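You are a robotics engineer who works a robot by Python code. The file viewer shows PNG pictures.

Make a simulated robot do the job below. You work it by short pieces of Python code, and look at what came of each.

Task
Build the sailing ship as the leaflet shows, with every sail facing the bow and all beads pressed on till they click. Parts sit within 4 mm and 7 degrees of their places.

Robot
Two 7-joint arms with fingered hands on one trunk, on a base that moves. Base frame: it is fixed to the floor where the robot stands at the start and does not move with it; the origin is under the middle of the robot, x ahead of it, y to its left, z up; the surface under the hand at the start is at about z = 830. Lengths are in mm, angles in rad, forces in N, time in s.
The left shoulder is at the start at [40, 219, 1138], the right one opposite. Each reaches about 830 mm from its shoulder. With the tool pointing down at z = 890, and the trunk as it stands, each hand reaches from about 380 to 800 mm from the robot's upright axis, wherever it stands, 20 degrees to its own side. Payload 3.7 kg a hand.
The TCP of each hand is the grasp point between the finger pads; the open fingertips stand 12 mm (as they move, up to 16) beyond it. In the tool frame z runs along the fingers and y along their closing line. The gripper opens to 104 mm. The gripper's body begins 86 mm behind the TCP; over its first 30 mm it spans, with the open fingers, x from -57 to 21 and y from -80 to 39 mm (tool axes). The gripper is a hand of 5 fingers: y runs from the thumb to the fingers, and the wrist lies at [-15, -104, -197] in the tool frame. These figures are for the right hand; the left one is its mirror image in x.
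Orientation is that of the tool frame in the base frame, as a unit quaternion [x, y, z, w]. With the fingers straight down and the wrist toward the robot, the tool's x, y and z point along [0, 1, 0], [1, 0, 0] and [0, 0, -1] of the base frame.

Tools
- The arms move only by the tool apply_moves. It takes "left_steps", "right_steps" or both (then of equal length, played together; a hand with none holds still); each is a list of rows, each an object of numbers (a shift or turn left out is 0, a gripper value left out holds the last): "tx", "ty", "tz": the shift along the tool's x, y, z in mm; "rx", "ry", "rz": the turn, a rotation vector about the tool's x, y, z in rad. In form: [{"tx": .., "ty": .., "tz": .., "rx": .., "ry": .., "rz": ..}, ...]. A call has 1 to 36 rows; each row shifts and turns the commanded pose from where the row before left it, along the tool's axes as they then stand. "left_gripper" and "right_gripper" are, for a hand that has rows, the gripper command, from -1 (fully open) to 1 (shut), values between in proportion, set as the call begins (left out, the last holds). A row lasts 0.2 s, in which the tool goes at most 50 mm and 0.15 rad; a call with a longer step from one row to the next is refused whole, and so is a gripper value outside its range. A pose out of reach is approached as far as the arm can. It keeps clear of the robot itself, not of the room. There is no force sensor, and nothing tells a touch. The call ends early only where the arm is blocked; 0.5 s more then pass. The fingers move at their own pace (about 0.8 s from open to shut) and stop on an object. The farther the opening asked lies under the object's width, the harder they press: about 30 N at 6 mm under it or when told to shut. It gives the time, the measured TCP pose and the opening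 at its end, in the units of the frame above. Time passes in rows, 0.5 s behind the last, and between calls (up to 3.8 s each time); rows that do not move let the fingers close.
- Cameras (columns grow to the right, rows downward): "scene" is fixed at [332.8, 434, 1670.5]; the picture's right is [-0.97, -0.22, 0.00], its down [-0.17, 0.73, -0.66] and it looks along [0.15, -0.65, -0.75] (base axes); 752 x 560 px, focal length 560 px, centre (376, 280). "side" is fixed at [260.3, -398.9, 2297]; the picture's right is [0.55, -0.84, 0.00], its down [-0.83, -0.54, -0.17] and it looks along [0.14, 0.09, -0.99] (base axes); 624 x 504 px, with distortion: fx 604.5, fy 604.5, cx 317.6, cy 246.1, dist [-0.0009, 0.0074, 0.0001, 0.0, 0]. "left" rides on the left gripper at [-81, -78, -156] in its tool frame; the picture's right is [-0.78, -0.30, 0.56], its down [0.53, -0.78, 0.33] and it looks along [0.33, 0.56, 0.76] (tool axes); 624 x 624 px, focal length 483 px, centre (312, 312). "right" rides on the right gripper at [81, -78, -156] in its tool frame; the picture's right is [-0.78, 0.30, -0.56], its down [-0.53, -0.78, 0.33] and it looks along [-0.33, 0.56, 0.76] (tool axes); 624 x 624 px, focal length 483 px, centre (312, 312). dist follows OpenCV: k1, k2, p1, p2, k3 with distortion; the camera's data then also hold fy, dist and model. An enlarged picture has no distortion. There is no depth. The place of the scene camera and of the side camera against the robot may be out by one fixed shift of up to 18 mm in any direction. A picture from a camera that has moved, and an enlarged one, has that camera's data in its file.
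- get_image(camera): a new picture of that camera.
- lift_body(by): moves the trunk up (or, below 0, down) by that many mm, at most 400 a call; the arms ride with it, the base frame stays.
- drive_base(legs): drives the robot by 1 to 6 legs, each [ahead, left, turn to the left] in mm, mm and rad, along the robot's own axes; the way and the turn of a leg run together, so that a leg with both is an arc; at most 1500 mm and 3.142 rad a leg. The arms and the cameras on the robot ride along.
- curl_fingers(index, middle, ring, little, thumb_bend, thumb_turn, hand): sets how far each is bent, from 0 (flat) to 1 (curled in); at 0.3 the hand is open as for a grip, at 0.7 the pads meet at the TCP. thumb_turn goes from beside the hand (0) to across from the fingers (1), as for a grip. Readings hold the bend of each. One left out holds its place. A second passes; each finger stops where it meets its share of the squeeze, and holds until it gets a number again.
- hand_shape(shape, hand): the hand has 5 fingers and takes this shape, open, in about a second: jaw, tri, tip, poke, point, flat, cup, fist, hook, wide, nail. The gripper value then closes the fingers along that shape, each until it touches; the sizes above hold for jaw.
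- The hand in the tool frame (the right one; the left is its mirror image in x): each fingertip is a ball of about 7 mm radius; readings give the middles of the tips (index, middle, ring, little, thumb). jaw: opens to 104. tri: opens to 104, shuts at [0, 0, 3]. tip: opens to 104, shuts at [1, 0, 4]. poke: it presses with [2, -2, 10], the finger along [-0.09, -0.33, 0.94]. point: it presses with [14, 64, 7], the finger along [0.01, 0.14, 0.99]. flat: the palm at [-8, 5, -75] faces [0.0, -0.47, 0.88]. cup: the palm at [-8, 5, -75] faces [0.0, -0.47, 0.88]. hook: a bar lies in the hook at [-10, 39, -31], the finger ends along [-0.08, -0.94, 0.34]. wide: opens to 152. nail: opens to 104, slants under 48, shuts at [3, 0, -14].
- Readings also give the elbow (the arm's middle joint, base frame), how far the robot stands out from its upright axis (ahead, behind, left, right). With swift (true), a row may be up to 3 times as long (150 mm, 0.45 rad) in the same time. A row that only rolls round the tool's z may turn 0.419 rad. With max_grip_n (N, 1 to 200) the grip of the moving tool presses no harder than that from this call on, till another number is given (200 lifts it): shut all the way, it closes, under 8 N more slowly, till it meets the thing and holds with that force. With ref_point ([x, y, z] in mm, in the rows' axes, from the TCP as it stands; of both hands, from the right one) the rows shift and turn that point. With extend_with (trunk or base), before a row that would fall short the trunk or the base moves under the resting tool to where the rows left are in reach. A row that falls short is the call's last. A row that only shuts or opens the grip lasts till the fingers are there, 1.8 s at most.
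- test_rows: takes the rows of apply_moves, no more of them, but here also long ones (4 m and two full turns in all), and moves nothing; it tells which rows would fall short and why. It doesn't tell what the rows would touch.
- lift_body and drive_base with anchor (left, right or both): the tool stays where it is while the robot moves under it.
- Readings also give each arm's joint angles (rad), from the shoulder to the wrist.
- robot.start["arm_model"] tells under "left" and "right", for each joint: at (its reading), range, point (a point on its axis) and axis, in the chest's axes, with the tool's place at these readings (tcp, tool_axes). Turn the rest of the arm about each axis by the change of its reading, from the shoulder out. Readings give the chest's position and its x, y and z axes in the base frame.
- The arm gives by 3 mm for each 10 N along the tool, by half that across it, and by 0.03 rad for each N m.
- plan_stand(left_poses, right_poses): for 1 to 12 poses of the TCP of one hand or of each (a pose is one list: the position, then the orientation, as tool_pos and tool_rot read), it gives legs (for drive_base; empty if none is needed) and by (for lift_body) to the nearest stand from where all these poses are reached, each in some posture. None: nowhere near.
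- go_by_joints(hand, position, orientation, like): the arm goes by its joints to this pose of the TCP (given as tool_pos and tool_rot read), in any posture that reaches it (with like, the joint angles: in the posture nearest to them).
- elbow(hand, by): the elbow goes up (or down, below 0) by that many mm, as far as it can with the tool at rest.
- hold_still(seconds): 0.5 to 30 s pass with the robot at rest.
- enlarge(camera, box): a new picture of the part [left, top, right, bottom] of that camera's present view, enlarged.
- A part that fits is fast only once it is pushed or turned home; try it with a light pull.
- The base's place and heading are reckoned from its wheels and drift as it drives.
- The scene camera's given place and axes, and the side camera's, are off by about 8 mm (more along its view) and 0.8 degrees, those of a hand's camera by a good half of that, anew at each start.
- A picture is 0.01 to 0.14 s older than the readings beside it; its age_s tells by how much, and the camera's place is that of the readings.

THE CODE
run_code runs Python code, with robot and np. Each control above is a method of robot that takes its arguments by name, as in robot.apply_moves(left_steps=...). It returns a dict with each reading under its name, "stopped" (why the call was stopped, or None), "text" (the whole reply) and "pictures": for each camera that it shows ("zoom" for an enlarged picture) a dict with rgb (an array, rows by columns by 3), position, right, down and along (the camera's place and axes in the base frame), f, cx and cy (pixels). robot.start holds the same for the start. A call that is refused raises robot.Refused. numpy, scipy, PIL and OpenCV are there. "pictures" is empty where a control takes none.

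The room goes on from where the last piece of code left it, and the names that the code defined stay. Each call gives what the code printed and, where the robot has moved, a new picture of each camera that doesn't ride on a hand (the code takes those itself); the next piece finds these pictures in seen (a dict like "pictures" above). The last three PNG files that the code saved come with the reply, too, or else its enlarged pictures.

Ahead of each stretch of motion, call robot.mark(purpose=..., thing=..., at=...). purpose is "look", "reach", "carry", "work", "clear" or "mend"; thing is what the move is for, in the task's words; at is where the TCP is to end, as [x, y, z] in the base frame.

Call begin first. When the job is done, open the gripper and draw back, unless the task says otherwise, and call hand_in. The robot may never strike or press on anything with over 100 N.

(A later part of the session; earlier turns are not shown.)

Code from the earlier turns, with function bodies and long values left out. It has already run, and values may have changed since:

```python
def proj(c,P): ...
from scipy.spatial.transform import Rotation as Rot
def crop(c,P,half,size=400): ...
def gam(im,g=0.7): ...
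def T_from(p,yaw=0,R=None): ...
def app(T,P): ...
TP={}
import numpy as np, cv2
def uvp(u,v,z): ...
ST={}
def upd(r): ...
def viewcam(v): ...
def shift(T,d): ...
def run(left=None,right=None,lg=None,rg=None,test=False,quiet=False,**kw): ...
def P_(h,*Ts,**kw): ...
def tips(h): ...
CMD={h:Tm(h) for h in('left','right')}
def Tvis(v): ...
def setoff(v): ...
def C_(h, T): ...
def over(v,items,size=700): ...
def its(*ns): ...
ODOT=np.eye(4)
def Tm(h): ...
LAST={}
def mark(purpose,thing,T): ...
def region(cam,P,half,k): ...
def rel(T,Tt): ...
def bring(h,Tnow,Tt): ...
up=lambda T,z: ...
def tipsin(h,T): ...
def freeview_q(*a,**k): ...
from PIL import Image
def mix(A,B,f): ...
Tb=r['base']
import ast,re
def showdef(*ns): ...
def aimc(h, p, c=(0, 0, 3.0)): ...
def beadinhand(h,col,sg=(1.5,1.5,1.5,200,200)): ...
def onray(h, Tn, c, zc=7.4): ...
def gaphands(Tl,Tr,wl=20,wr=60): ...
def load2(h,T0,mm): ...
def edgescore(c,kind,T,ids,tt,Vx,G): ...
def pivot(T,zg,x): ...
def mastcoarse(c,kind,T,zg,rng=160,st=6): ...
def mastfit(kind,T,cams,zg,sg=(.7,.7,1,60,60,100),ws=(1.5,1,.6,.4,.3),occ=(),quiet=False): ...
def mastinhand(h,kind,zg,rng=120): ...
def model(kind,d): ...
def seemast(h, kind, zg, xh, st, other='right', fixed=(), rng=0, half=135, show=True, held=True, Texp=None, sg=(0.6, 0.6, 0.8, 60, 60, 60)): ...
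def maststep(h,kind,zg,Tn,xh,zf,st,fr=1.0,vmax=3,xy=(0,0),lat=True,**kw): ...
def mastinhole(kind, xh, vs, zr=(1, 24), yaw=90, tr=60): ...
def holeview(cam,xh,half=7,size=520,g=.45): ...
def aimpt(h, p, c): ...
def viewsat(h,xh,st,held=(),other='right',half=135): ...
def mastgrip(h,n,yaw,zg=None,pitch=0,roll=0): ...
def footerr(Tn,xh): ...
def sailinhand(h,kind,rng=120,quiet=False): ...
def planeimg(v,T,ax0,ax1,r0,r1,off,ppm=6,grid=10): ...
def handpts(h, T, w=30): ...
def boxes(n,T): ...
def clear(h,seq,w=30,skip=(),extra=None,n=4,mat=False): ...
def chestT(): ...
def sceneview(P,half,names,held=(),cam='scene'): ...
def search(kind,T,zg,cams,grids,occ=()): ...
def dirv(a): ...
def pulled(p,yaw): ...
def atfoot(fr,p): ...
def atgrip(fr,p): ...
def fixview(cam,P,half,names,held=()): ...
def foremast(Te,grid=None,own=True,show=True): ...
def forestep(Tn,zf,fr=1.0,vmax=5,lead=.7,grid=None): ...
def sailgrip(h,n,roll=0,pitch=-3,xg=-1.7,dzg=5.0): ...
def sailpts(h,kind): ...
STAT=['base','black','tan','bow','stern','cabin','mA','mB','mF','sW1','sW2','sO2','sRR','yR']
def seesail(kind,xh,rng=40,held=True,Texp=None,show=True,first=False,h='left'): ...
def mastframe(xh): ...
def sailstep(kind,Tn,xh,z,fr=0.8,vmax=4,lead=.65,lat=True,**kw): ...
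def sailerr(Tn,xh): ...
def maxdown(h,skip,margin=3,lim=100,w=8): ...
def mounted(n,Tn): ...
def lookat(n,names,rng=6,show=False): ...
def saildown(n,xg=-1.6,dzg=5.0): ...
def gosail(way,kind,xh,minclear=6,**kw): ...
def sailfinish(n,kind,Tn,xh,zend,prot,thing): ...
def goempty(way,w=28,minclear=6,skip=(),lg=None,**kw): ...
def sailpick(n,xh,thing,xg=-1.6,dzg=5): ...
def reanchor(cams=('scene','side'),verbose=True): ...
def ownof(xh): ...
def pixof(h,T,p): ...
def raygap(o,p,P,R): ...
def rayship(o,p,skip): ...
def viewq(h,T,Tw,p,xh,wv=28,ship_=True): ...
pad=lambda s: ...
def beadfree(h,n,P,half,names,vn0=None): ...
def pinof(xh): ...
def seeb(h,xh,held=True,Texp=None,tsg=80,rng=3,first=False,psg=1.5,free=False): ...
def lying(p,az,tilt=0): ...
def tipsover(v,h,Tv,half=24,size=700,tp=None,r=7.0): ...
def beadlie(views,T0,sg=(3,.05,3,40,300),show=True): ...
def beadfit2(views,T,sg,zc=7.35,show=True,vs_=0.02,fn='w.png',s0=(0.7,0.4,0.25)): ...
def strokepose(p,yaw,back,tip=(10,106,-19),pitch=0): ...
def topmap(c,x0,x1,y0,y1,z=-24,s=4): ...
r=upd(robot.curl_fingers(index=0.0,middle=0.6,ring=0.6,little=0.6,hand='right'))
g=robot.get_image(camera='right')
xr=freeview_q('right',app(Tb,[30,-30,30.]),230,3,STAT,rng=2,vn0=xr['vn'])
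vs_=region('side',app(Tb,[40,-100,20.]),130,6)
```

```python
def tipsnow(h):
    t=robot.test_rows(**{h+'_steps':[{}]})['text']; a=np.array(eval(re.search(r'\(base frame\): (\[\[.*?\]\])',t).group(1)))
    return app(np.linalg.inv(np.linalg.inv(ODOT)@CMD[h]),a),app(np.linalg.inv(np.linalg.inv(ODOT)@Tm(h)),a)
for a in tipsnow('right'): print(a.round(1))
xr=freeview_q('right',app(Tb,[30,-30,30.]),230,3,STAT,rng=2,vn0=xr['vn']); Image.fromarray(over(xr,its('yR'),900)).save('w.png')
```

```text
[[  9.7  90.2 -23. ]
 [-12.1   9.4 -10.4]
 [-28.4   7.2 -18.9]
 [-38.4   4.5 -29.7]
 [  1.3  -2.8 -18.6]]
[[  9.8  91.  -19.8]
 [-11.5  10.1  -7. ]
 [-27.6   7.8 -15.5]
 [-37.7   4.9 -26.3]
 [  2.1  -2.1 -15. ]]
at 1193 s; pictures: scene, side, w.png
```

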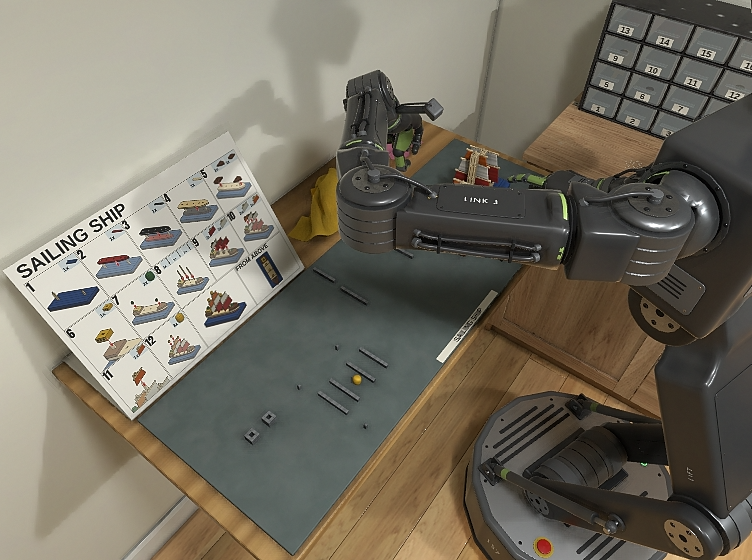

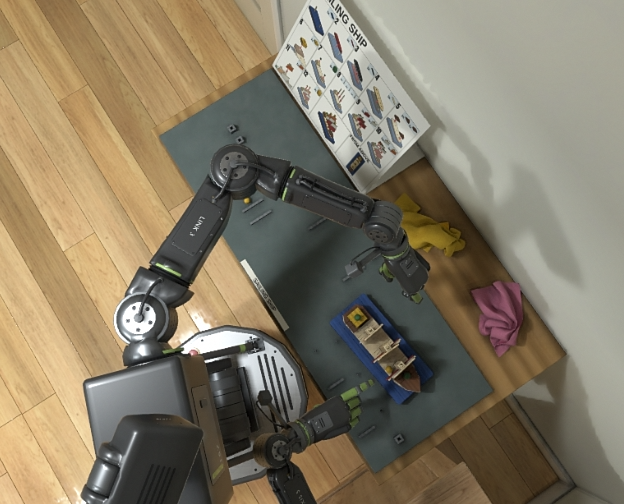

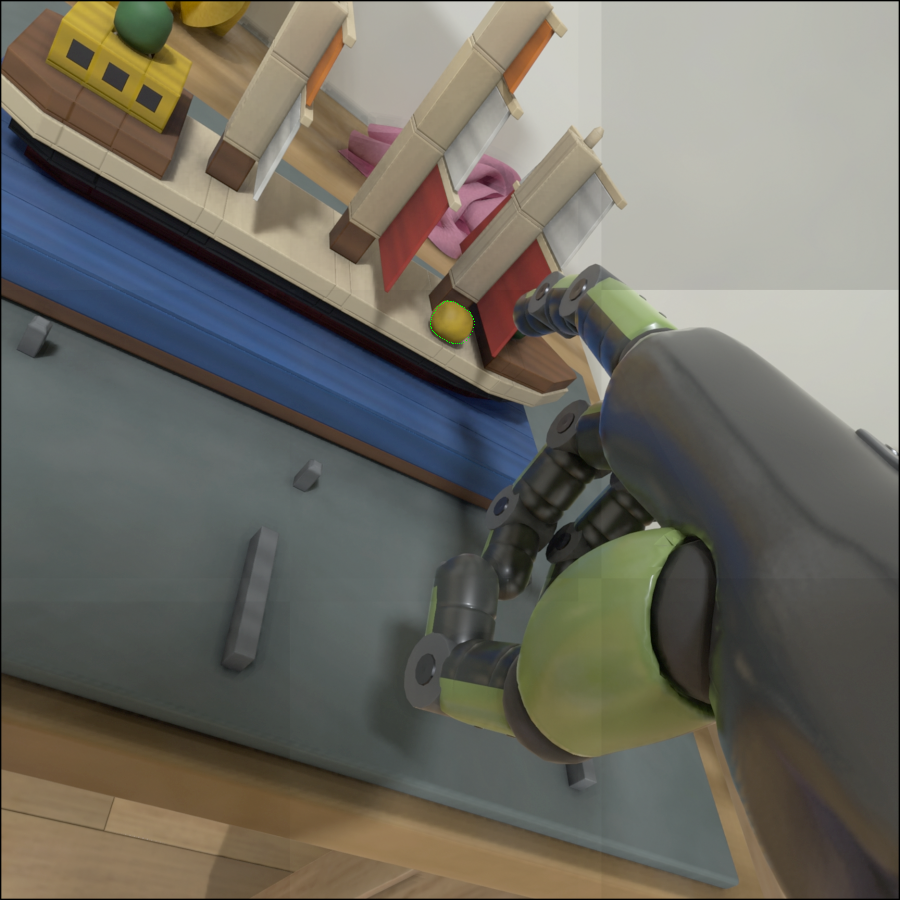

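```python
LAST['right']=xr; setoff(xr)
def aimtip(h,p,i=0): return shift(CMD[h],Tb[:3,:3]@(np.array(p,float)-tipsin(h,Tb)[i]))
Tg=aimtip('right',[43,-36,62]); mark('mend','yellow bead',Tg)
run(right=P_('right',Tg,vmax=8,acc=4,vend=3)); print(ST['right_bend'],ST['right_fingertips'])
xr=freeview_q('right',app(Tb,[30,-30,30.]),200,4,STAT,rng=3,vn0=xr['vn']); LAST['right']=xr; setoff(xr); print(tipsin('right',Tb).round(1))
Image.fromarray(over(xr,its('yR'),900)).save('w.png')
vs_=region('side',app(Tb,[40,-100,20.]),130,6); vs_['vn']=np.zeros(6); Image.fromarray(topmap(viewcam(vs_),-30,140,-200,10,z=60,s=5)).save('w2.png')
```

```text
right t 1195.2 rows 7 cmd [ 412.94 -388.69  867.78   -8.73] dev [-3.31 -0.67  0.92 -2.07  2.86  7.42] w 85.9
[0.0, 0.6, 0.6, 0.6, 1.0, 1.0] [[11.3, 96.4, -25.0], [-10.4, 19.8, 4.2], [-27.4, 20.8, 0.2], [-40.5, 22.8, -11.8], [2.5, -3.5, -16.8]]
[[  43.2  -33.1   68.2]
 [  48.9  -97.    12.7]
 [  65.2 -101.8   16.8]
 [  77.3 -107.6   28.6]
 [  29.  -122.2   23.5]]
at 1195 s; pictures: scene, side, w.png, w2.png
```

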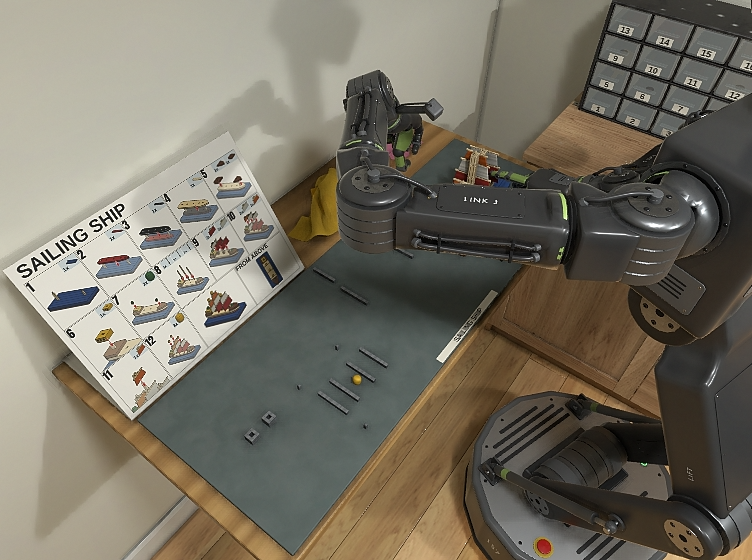

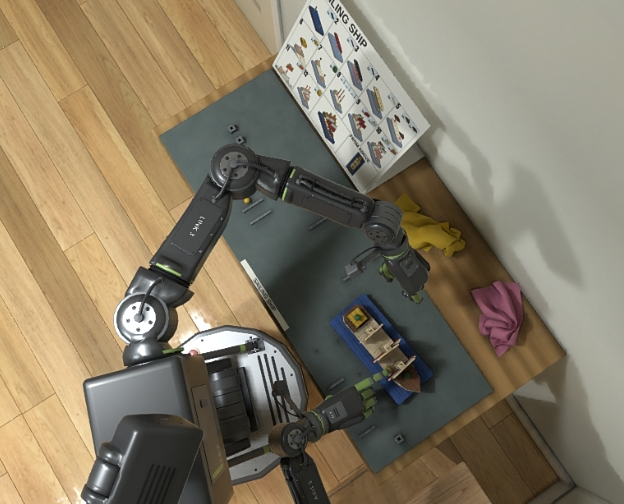

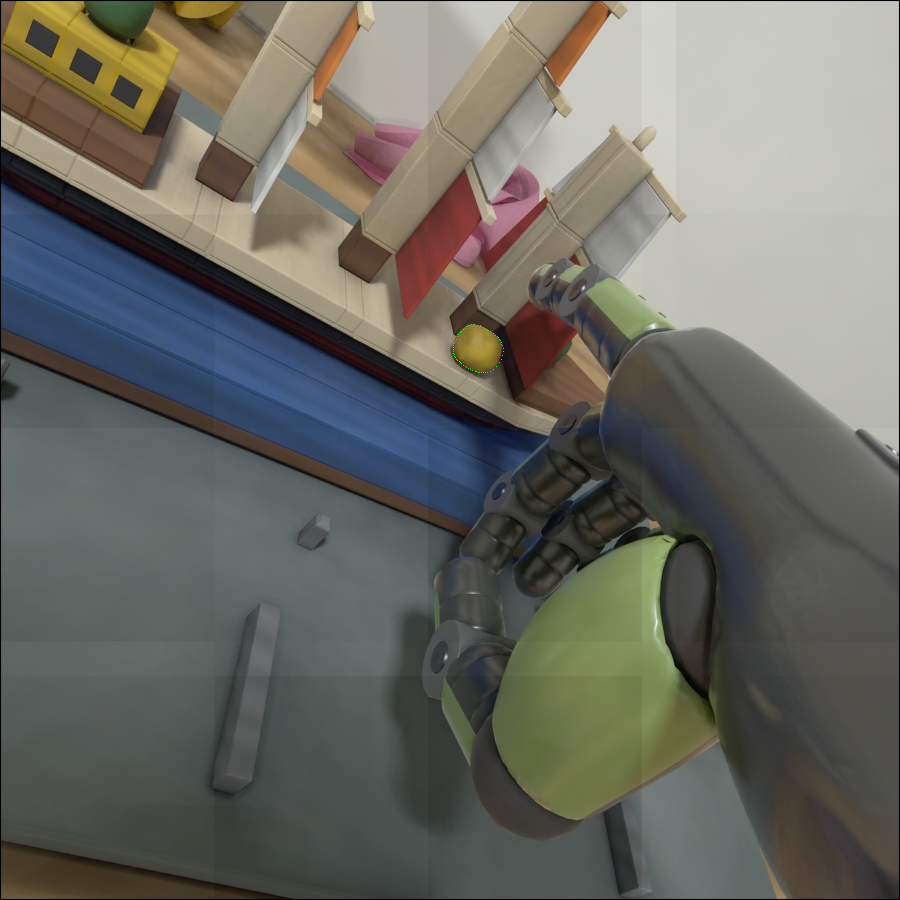

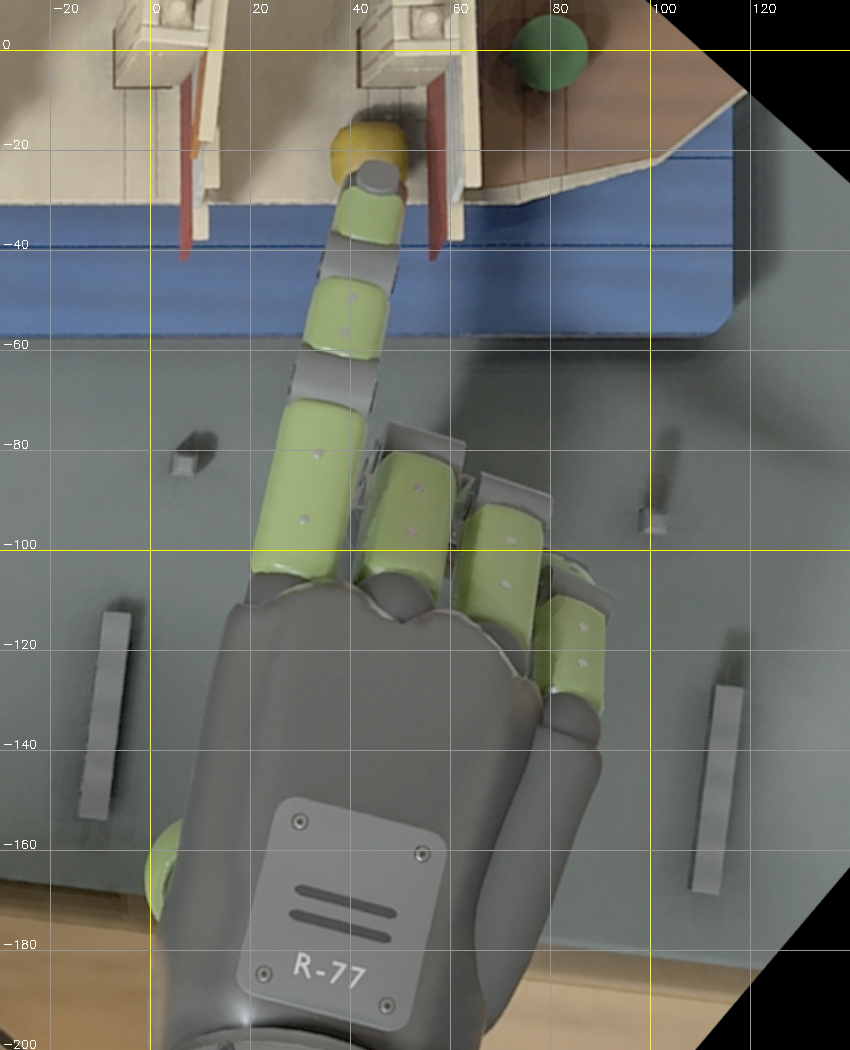

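```python
Tv=Tvis(xr); c=crop(viewcam(xr),app(Tv,[0,40,-15]),62,1000); Image.fromarray(gam(c['rgb'],.5)).save('w.png')
def back_x(c,px,Tv,xp):
    d=np.array(c['along'])+np.array(c['right'])*(px[0]-c['cx'])/c['f']+np.array(c['down'])*(px[1]-c['cy'])/c['f']; Ti=np.linalg.inv(Tv); o=app(Ti,c['position']); d=Ti[:3,:3]@d; return o+d*(xp-o[0])/d[0]
cK=c; print(proj(c,app(Tv,tips('right'))).round())
```

```text
[[585. 111.]
 [428. 715.]
 [547. 766.]
 [687. 782.]
 [394. 798.]]
at 1195 s; pictures: w.png
```

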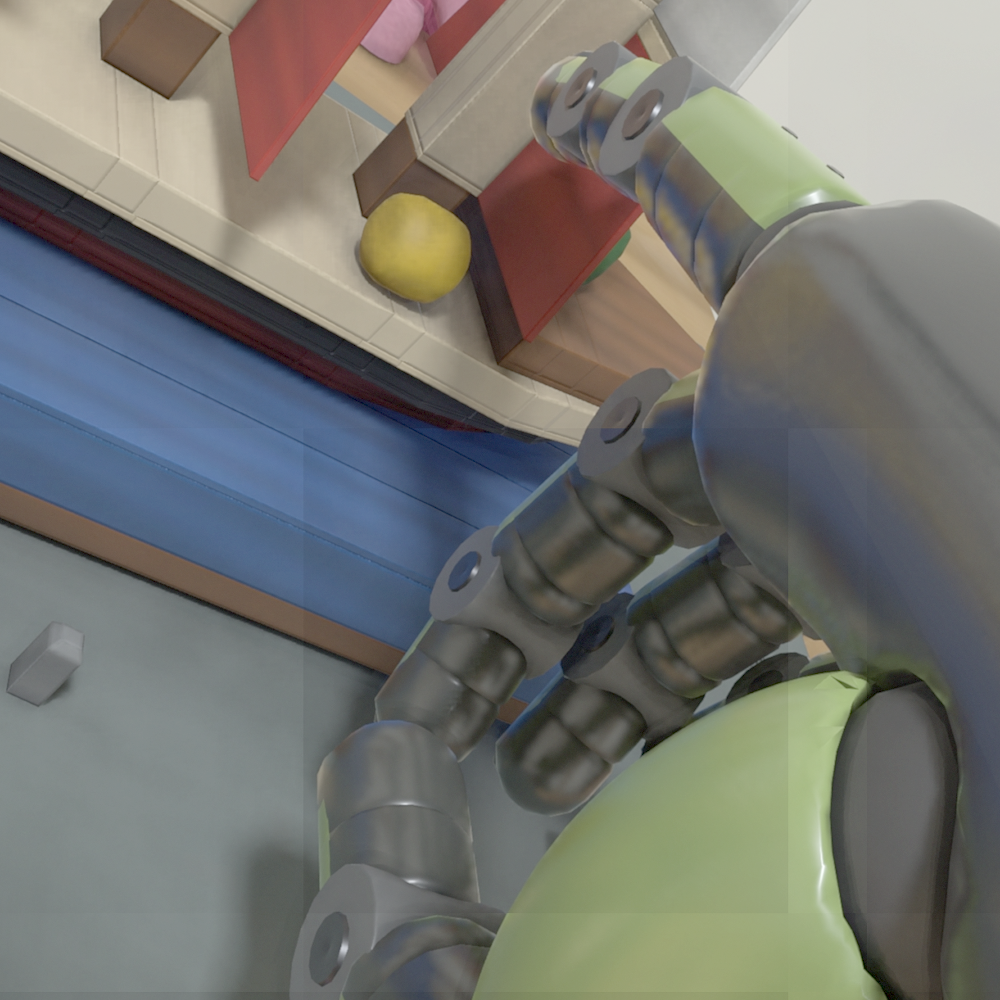

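```python
K={}
for n,px,xp,xc in(('mDIP',(463,572),-2.5,-10.4),('mPIP',(620,420),-1.5,-10),('iDIP',(581,89),18.5,11),('iPIP',(643,116),18.5,10),('tIP',(329,947),10.5,1),('rDIP',(597,635),-19.5,-27.4)):
    p=back_x(cK,px,Tv,xp); p[0]=xc; K[n]=p; print(n,p.round(1))
for i,n in enumerate('imrlt'): K[n]=tips('right')[i]
for yaw,back in((-11,24),(-11,26),(-11,28)):
    T=strokepose([46.4,-18.5,44.2],yaw,back,tip=K['i']); print(yaw,back,{n:app(np.linalg.inv(Tb)@T,p).round().tolist() for n,p in K.items()})
```

```text
mDIP [-10.4  33.4  -7.2]
mPIP [-10.   45.3 -33.6]
iDIP [ 11.   85.4 -35.5]
iPIP [ 10.   67.1 -51.8]
tIP [  1.  -25.6 -27.9]
rDIP [-27.4  31.9 -14.4]
-11 24 {'mDIP': [52.0, -73.0, 2.0], 'mPIP': [52.0, -73.0, 31.0], 'iDIP': [42.0, -32.0, 49.0], 'iPIP': [36.0, -55.0, 57.0], 'tIP': [22.0, -129.0, -3.0], 'rDIP': [67.0, -82.0, 8.0], 'i': [46.0, -18.0, 44.0], 'm': [50.0, -80.0, -14.0], 'r': [66.0, -86.0, -10.0], 'l': [77.0, -93.0, 2.0], 't': [28.0, -105.0, -4.0]}
-11 26 {'mDIP': [52.0, -72.0, 1.0], 'mPIP': [52.0, -72.0, 29.0], 'iDIP': [42.0, -32.0, 49.0], 'iPIP': [36.0, -55.0, 55.0], 'tIP': [23.0, -127.0, -7.0], 'rDIP': [67.0, -81.0, 6.0], 'i': [46.0, -18.0, 44.0], 'm': [50.0, -78.0, -16.0], 'r': [66.0, -84.0, -12.0], 'l': [78.0, -92.0, 0.0], 't': [29.0, -103.0, -7.0]}
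-11 28 {'mDIP': [53.0, -70.0, -1.0], 'mPIP': [52.0, -72.0, 28.0], 'iDIP': [42.0, -33.0, 48.0], 'iPIP': [36.0, -56.0, 54.0], 'tIP': [23.0, -126.0, -11.0], 'rDIP': [68.0, -80.0, 5.0], 'i': [46.0, -18.0, 44.0], 'm': [51.0, -76.0, -18.0], 'r': [67.0, -83.0, -14.0], 'l': [78.0, -90.0, -2.0], 't': [29.0, -102.0, -10.0]}
at 1195 s; pictures: none, as the robot has not moved
```

```python
T=strokepose([46.0,-18.5,49.2],-11,24.5,tip=K['i']); Tg=C_('right',T)
run(right=P_('right',shift(Tg,uvp(-2,0,7)),Tg,vmax=6,acc=3,vend=2.5,wmax=.03,rnd=4)); print(ST['right_bend'],ST['right_fingertips'])
def lookR(show=True):
    global xr
    xr=freeview_q('right',app(Tb,[30,-40,20.]),190,4,STAT,rng=3,vn0=xr['vn']); LAST['right']=xr; setoff(xr); print(tipsin('right',Tb).round(1).tolist())
    c=crop(viewcam(xr),app(Tb,[46,-50,8.]),75,1000); Image.fromarray(gam(c['rgb'],.5)).save('w.png')
lookR()
vs_=region('side',app(Tb,[40,-60,20.]),90,6); vs_['vn']=np.zeros(6); Image.fromarray(topmap(viewcam(vs_),-10,110,-130,10,z=45,s=6)).save('w2.png')
```

```text
right t 1197.0 rows 7 cmd [ 430.75 -386.2   845.03  -11.68] dev [-2.8  -0.64  1.97 -5.26  0.34  6.45] w 85.6
[0.0, 0.6, 0.6, 0.6, 1.0, 1.0] [[11.3, 96.4, -25.0], [-10.4, 19.8, 4.2], [-27.4, 20.8, 0.2], [-40.5, 22.8, -11.8], [2.5, -3.5, -16.8]]
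[[45.7, -18.4, 49.0], [49.0, -79.7, -9.5], [65.0, -85.6, -5.4], [76.4, -92.7, 6.4], [27.6, -104.2, -0.3]]
at 1197 s; pictures: scene, side, w.png, w2.png
```

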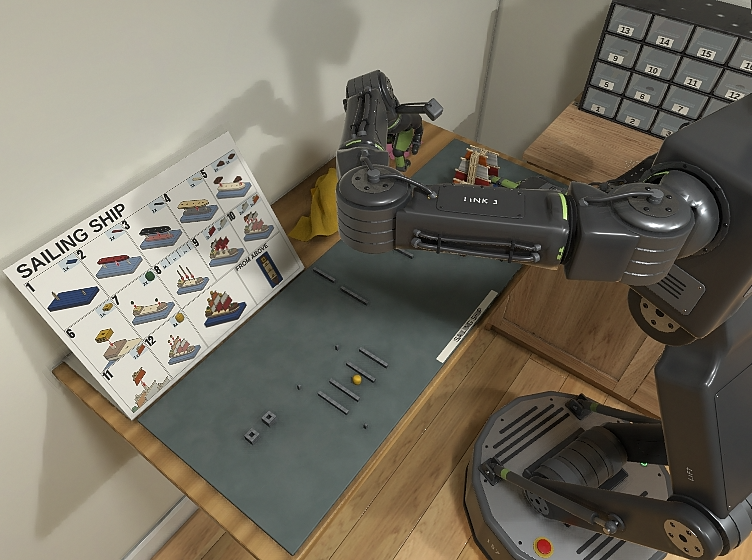

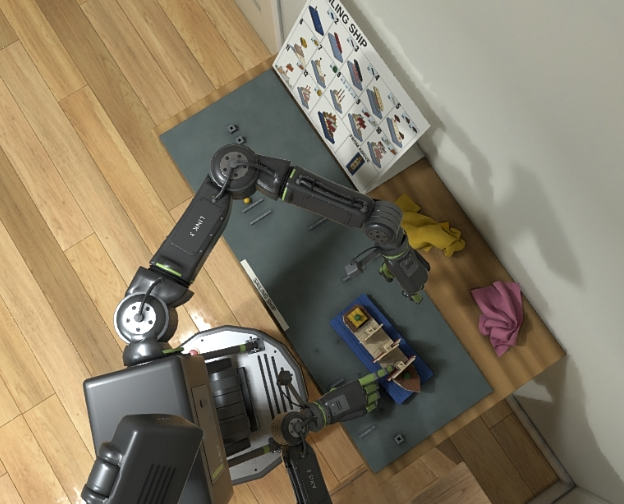

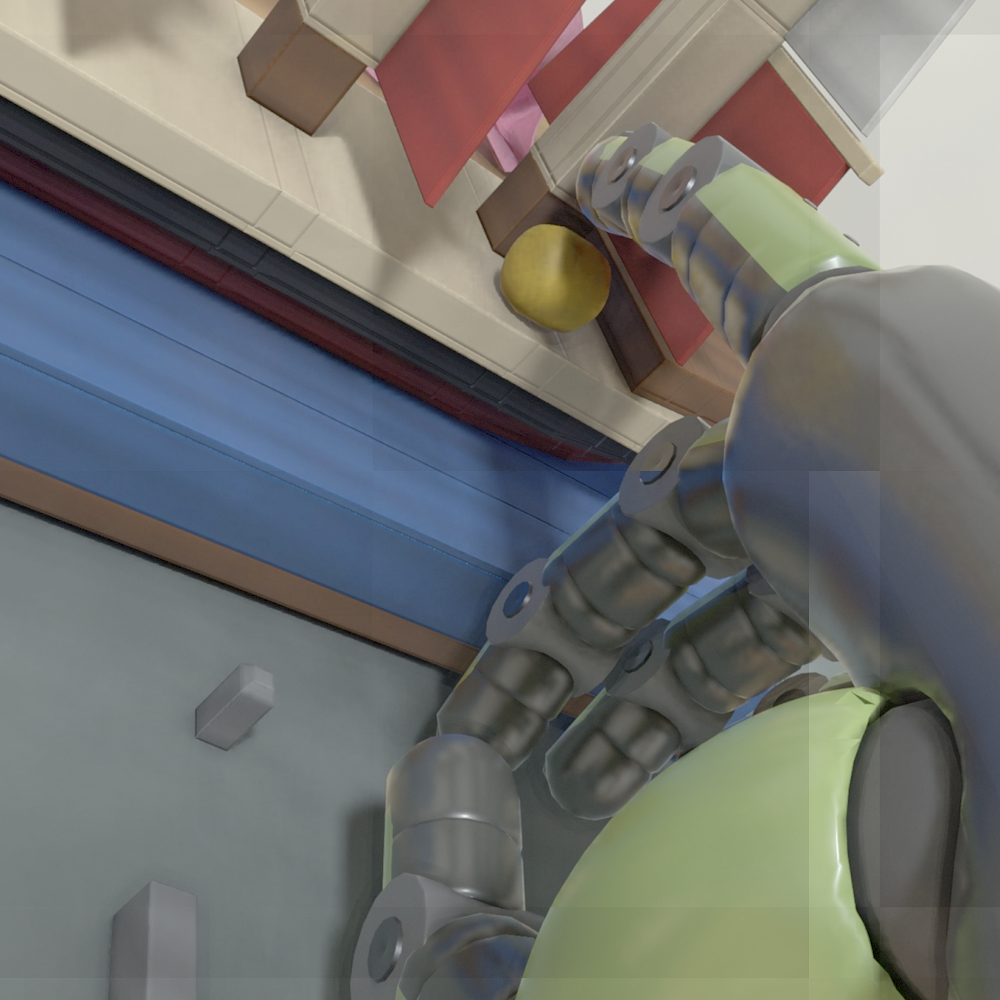

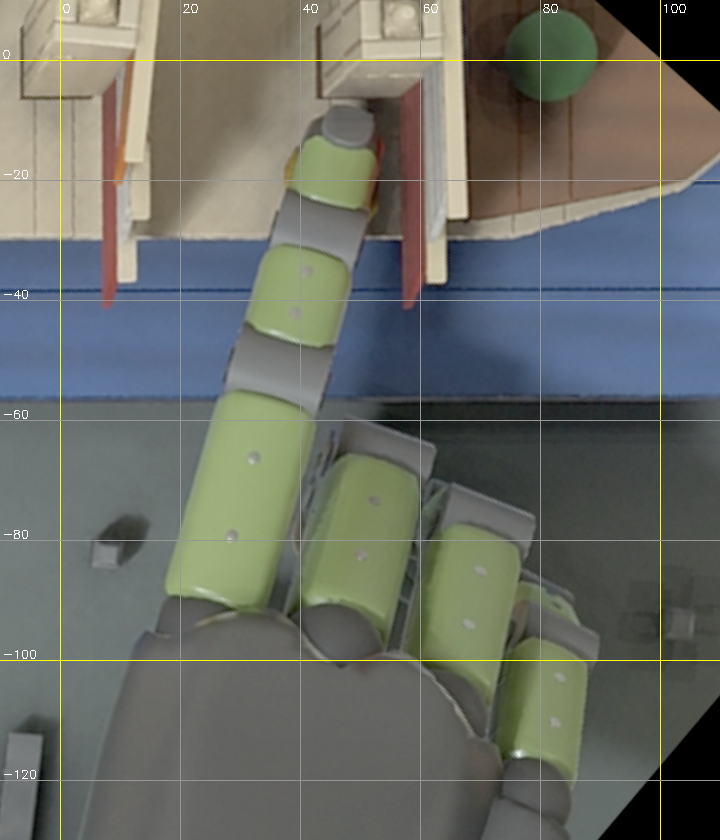

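```python
sh=lambda T,x=0,y=0,z=0:shift(T,Tb[:3,:3]@np.array([x,y,z],float))
C0=CMD['right'].copy(); mark('mend','yellow bead',sh(C0,0,-26,-5))
run(right=[sh(C0,.3,0,-2.5),sh(C0,.6,-.3,-4.8),sh(C0,.6,-2.5,-5.0),sh(C0,.7,-5.5,-5.0),sh(C0,.8,-8.5,-5.0)]); print(ST['right_bend'],ST['right_fingertips'][0])
lookR()
T=beadfit2([xr],TP['yR'],(4,.05,2,60,200),fn='w2.png'); print(rel(up(T,7.35),Tb)[:3],(Tb[:3,:3].T@T[:3,2]).round(3))
```

```text
right t 1198.5 rows 5 cmd [ 422.4  -387.97  840.03  -11.68] dev [-1.89 -0.58  2.37 -3.12 -3.91  5.28] w 84.7
[0.01, 0.6, 0.6, 0.6, 1.0, 1.0] [12.3, 96.5, -23.8]
[[45.8, -25.9, 43.6], [49.9, -87.9, -14.0], [65.8, -93.8, -9.9], [77.3, -100.9, 1.8], [28.4, -112.5, -4.9]]
bead d [ 1.92  0.02 -0.58 48.66 31.86 -0.12  0.   -0.  ] cost 29.7 inliers [129] of [181]
[ 47.08 -22.78  31.45] [-1.   -0.09 -0.02]
at 1199 s; pictures: scene, side, w.png, w2.png
```

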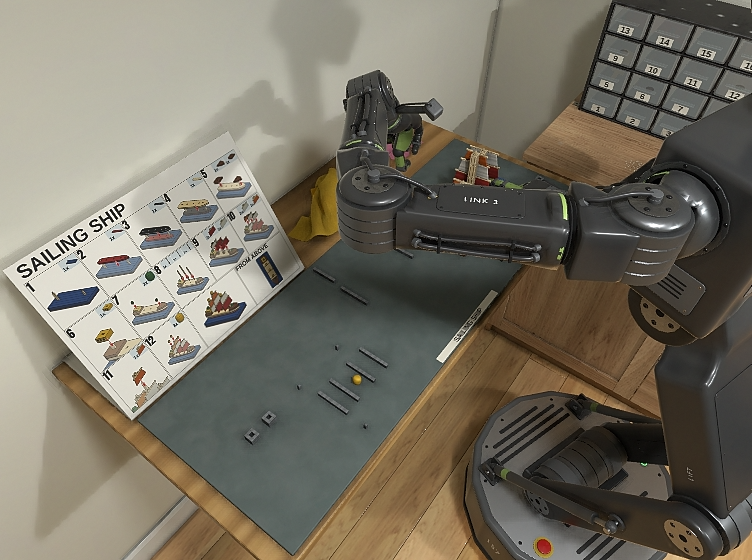

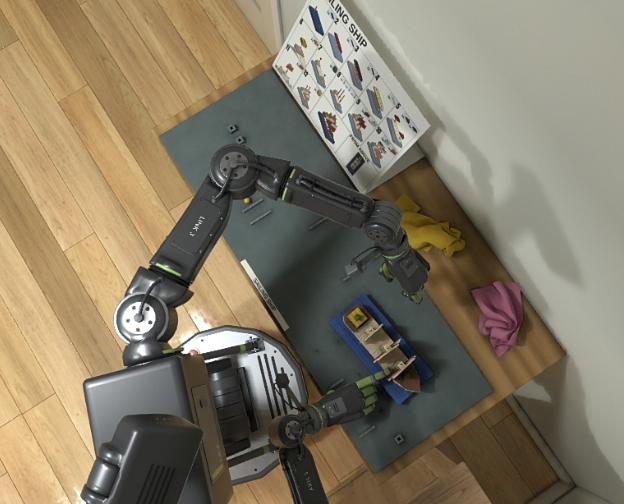

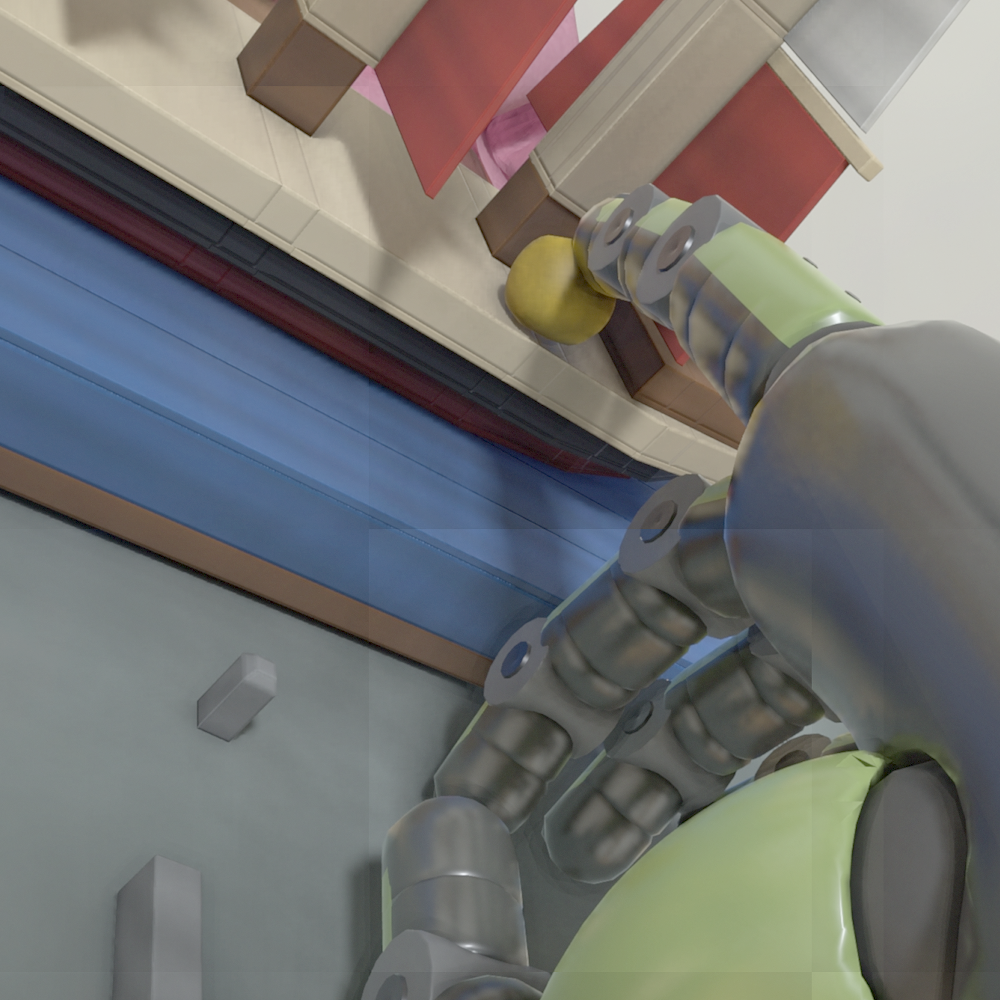

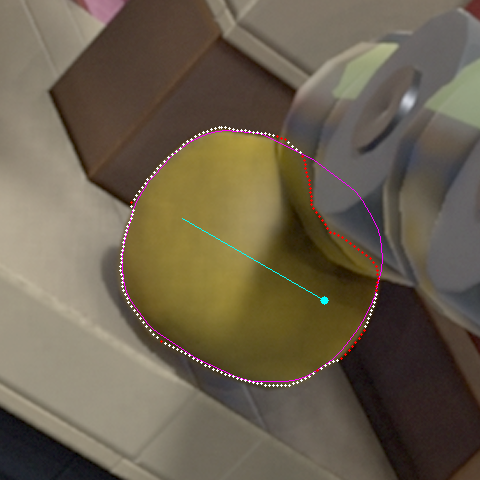

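```python
TP['yR']=T; C1=CMD['right'].copy()
run(right=[sh(C1,*d) for d in((.2,-2.5,-.3),(.4,-5,-.9),(.4,-5.5,2),(.5,-2,4.8),(.6,3.5,4.8),(.8,7.6,3.6))]); print(ST['right_bend'],ST['right_fingertips'][0])
lookR()
T=beadfit2([xr],TP['yR'],(4,.05,2,60,200),fn='w2.png'); print(rel(up(T,7.35),Tb)[:3],(Tb[:3,:3].T@T[:3,2]).round(3))
```

```text
right t 1200.3 rows 6 cmd [ 430.04 -387.89  843.63  -11.68] dev [-2.03 -1.1   2.47 -4.66  0.41  3.82] w 87.1
[0.0, 0.6, 0.6, 0.6, 1.0, 1.0] [12.3, 97.5, -26.3]
[[46.6, -19.0, 49.4], [50.8, -81.0, -10.8], [66.7, -86.9, -6.6], [78.1, -93.9, 5.2], [29.3, -105.5, -1.5]]
bead d [  -2.89    0.01    0.02  -39.22 -157.55   -0.05    0.     -0.  ] cost 18.8 inliers [124] of [176]
[ 46.81 -19.9   31.46] [-1.    0.07  0.02]
at 1200 s; pictures: scene, side, w.png, w2.png
```

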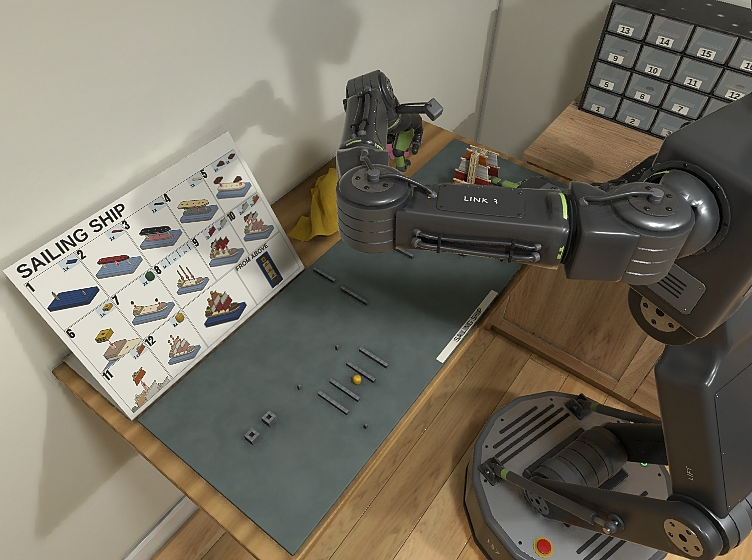

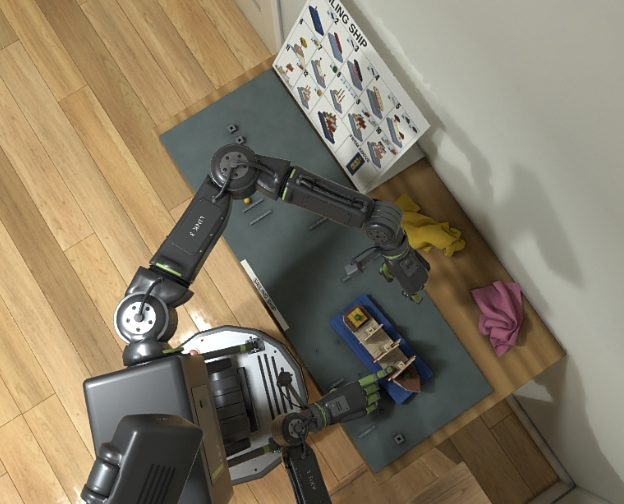

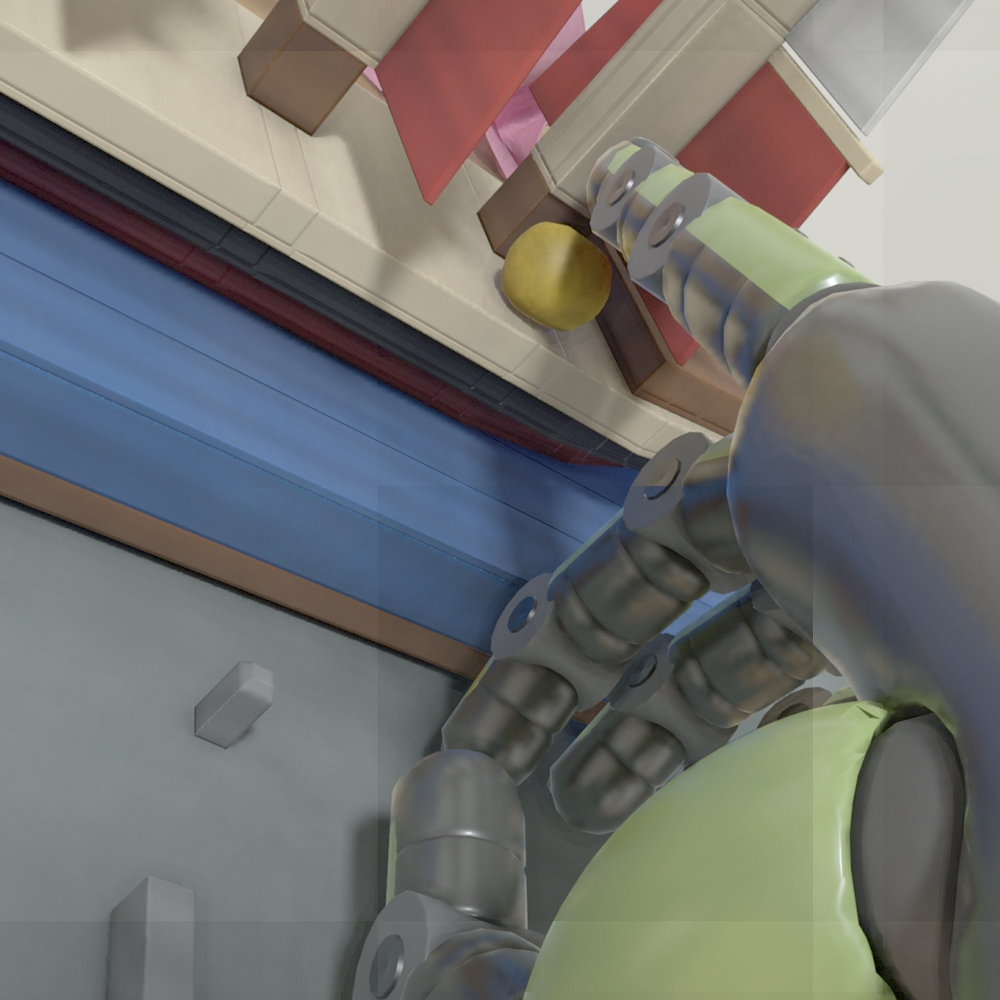

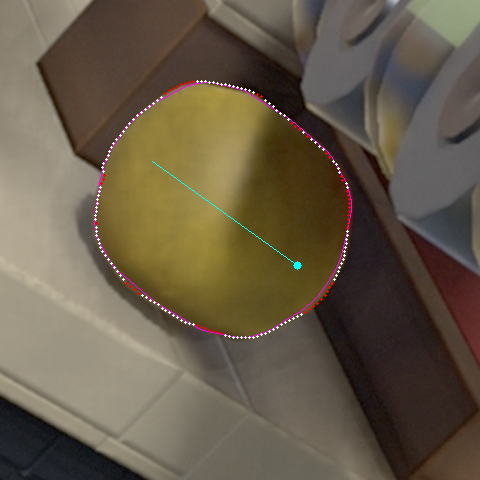

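```python
TP['yR']=T; Tv=Tvis(xr); pi=app(Tv,tips('right')[0])
Tt=Tv@T_from(tips('right')[0])@T_from([0,0,0],R=Rot.from_euler('x',1.5,degrees=True).as_matrix())@T_from(-tips('right')[0]); Tt=shift(Tt,app(Tb,[46.6,-16.3,43.6])-pi)
Tg=bring('right',Tv,Tt); print(app(np.linalg.inv(Tb)@Tt,tips('right')).round(1).tolist())
run(right=[sh(mix(CMD['right'],Tg,.5),0,1.3,2),sh(Tg,0,0,3),sh(Tg,0,0,1),Tg]); print(ST['right_bend'],ST['right_fingertips'][0])
lookR()
T=beadfit2([xr],TP['yR'],(4,.05,2,60,200),fn='w2.png'); print(rel(up(T,7.35),Tb)[:3],(Tb[:3,:3].T@T[:3,2]).round(3))
```

```text
[[46.6, -16.3, 43.6], [50.3, -79.8, -15.0], [66.3, -85.6, -10.9], [77.8, -92.4, 1.0], [28.9, -104.1, -5.0]]
right t 1201.5 rows 4 cmd [ 431.   -387.29  839.82  -11.68] dev [-1.98 -0.51  3.18 -5.32 -3.09  6.64] w 87.2
[0.0, 0.6, 0.6, 0.6, 1.0, 1.0] [12.3, 97.5, -26.3]
[[46.2, -16.3, 43.7], [49.9, -79.8, -15.0], [65.8, -85.6, -10.9], [77.4, -92.4, 1.0], [28.4, -104.1, -5.0]]
bead d [-0.19  0.02 -0.33 59.93 18.82 -0.12  0.   -0.  ] cost 43.2 inliers [123] of [201]
[ 47.14 -19.74  31.47] [-1.    0.05 -0.04]
at 1202 s; pictures: scene, side, w.png, w2.png
```

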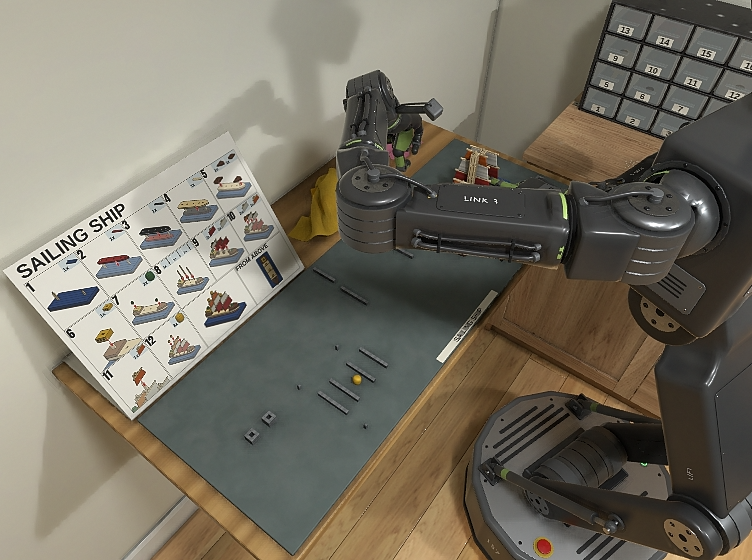

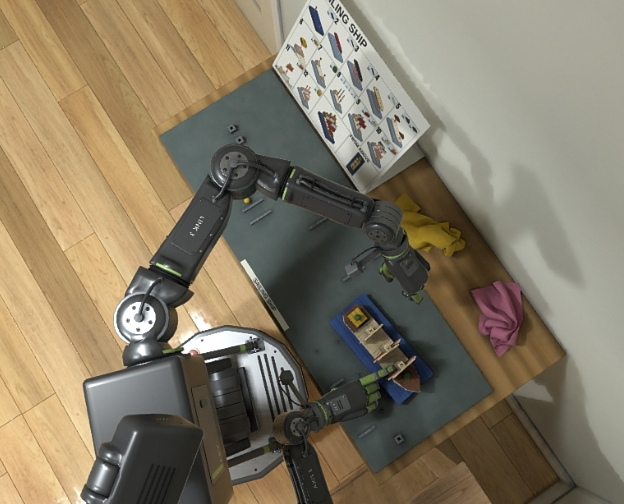

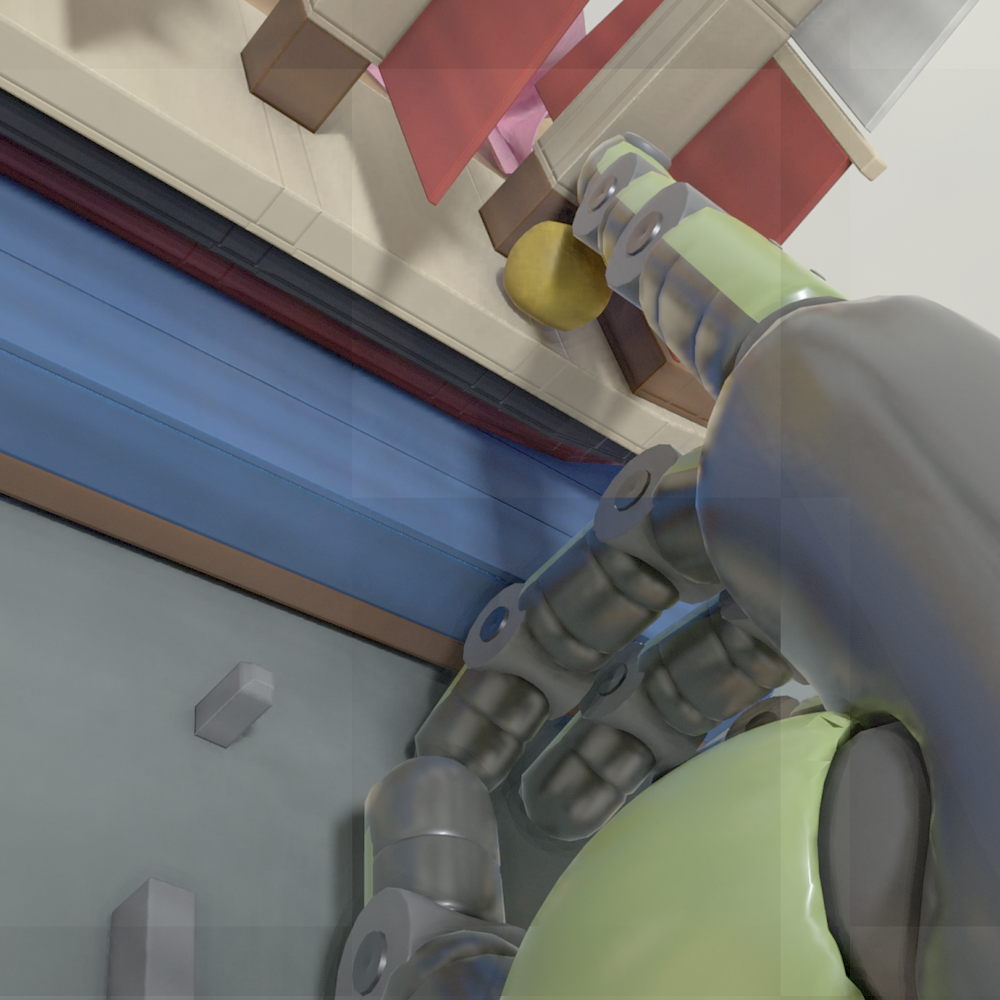

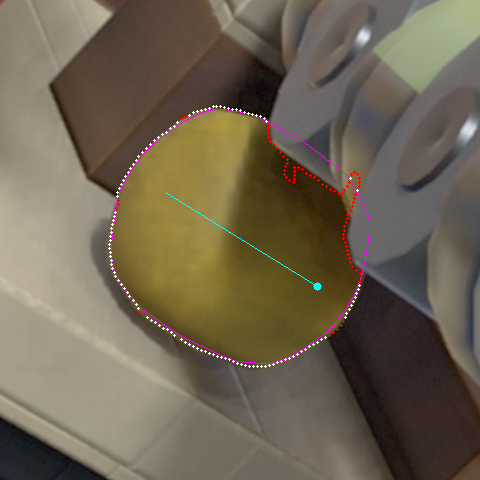

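```python
TP['yR']=T; C1=CMD['right'].copy()
run(right=[sh(C1,*d) for d in((.2,-.5,-1.0),(.3,-3,-1.2),(.3,-6,-1.1),(.3,-9,-1.1),(.3,-11.5,-1.1))]); print(ST['right_bend'],ST['right_fingertips'][0])
lookR()
T=beadfit2([xr],sh(TP['yR'],0,-4,0),(4,.05,2,60,200),fn='w2.png'); print(rel(up(T,7.35),Tb)[:3],(Tb[:3,:3].T@T[:3,2]).round(3))
```

```text
right t 1203.5 rows 5 cmd [ 419.61 -388.91  838.72  -11.68] dev [-2.52 -0.8   2.08 -4.72 -6.1   5.07] w 83.3
[0.03, 0.59, 0.6, 0.6, 1.0, 1.0] [12.3, 94.0, -22.4]
[[45.7, -29.8, 37.5], [51.1, -90.9, -15.8], [65.8, -97.5, -12.1], [77.3, -104.2, -0.3], [28.4, -115.9, -6.3]]
bead d [  -9.21    0.01    0.8   140.85 -416.44   -0.06    0.     -0.  ] cost 53.5 inliers [68] of [161]
[ 46.8  -14.5   31.45] [-0.88  0.45 -0.17]
at 1204 s; pictures: scene, side, w.png, w2.png
```

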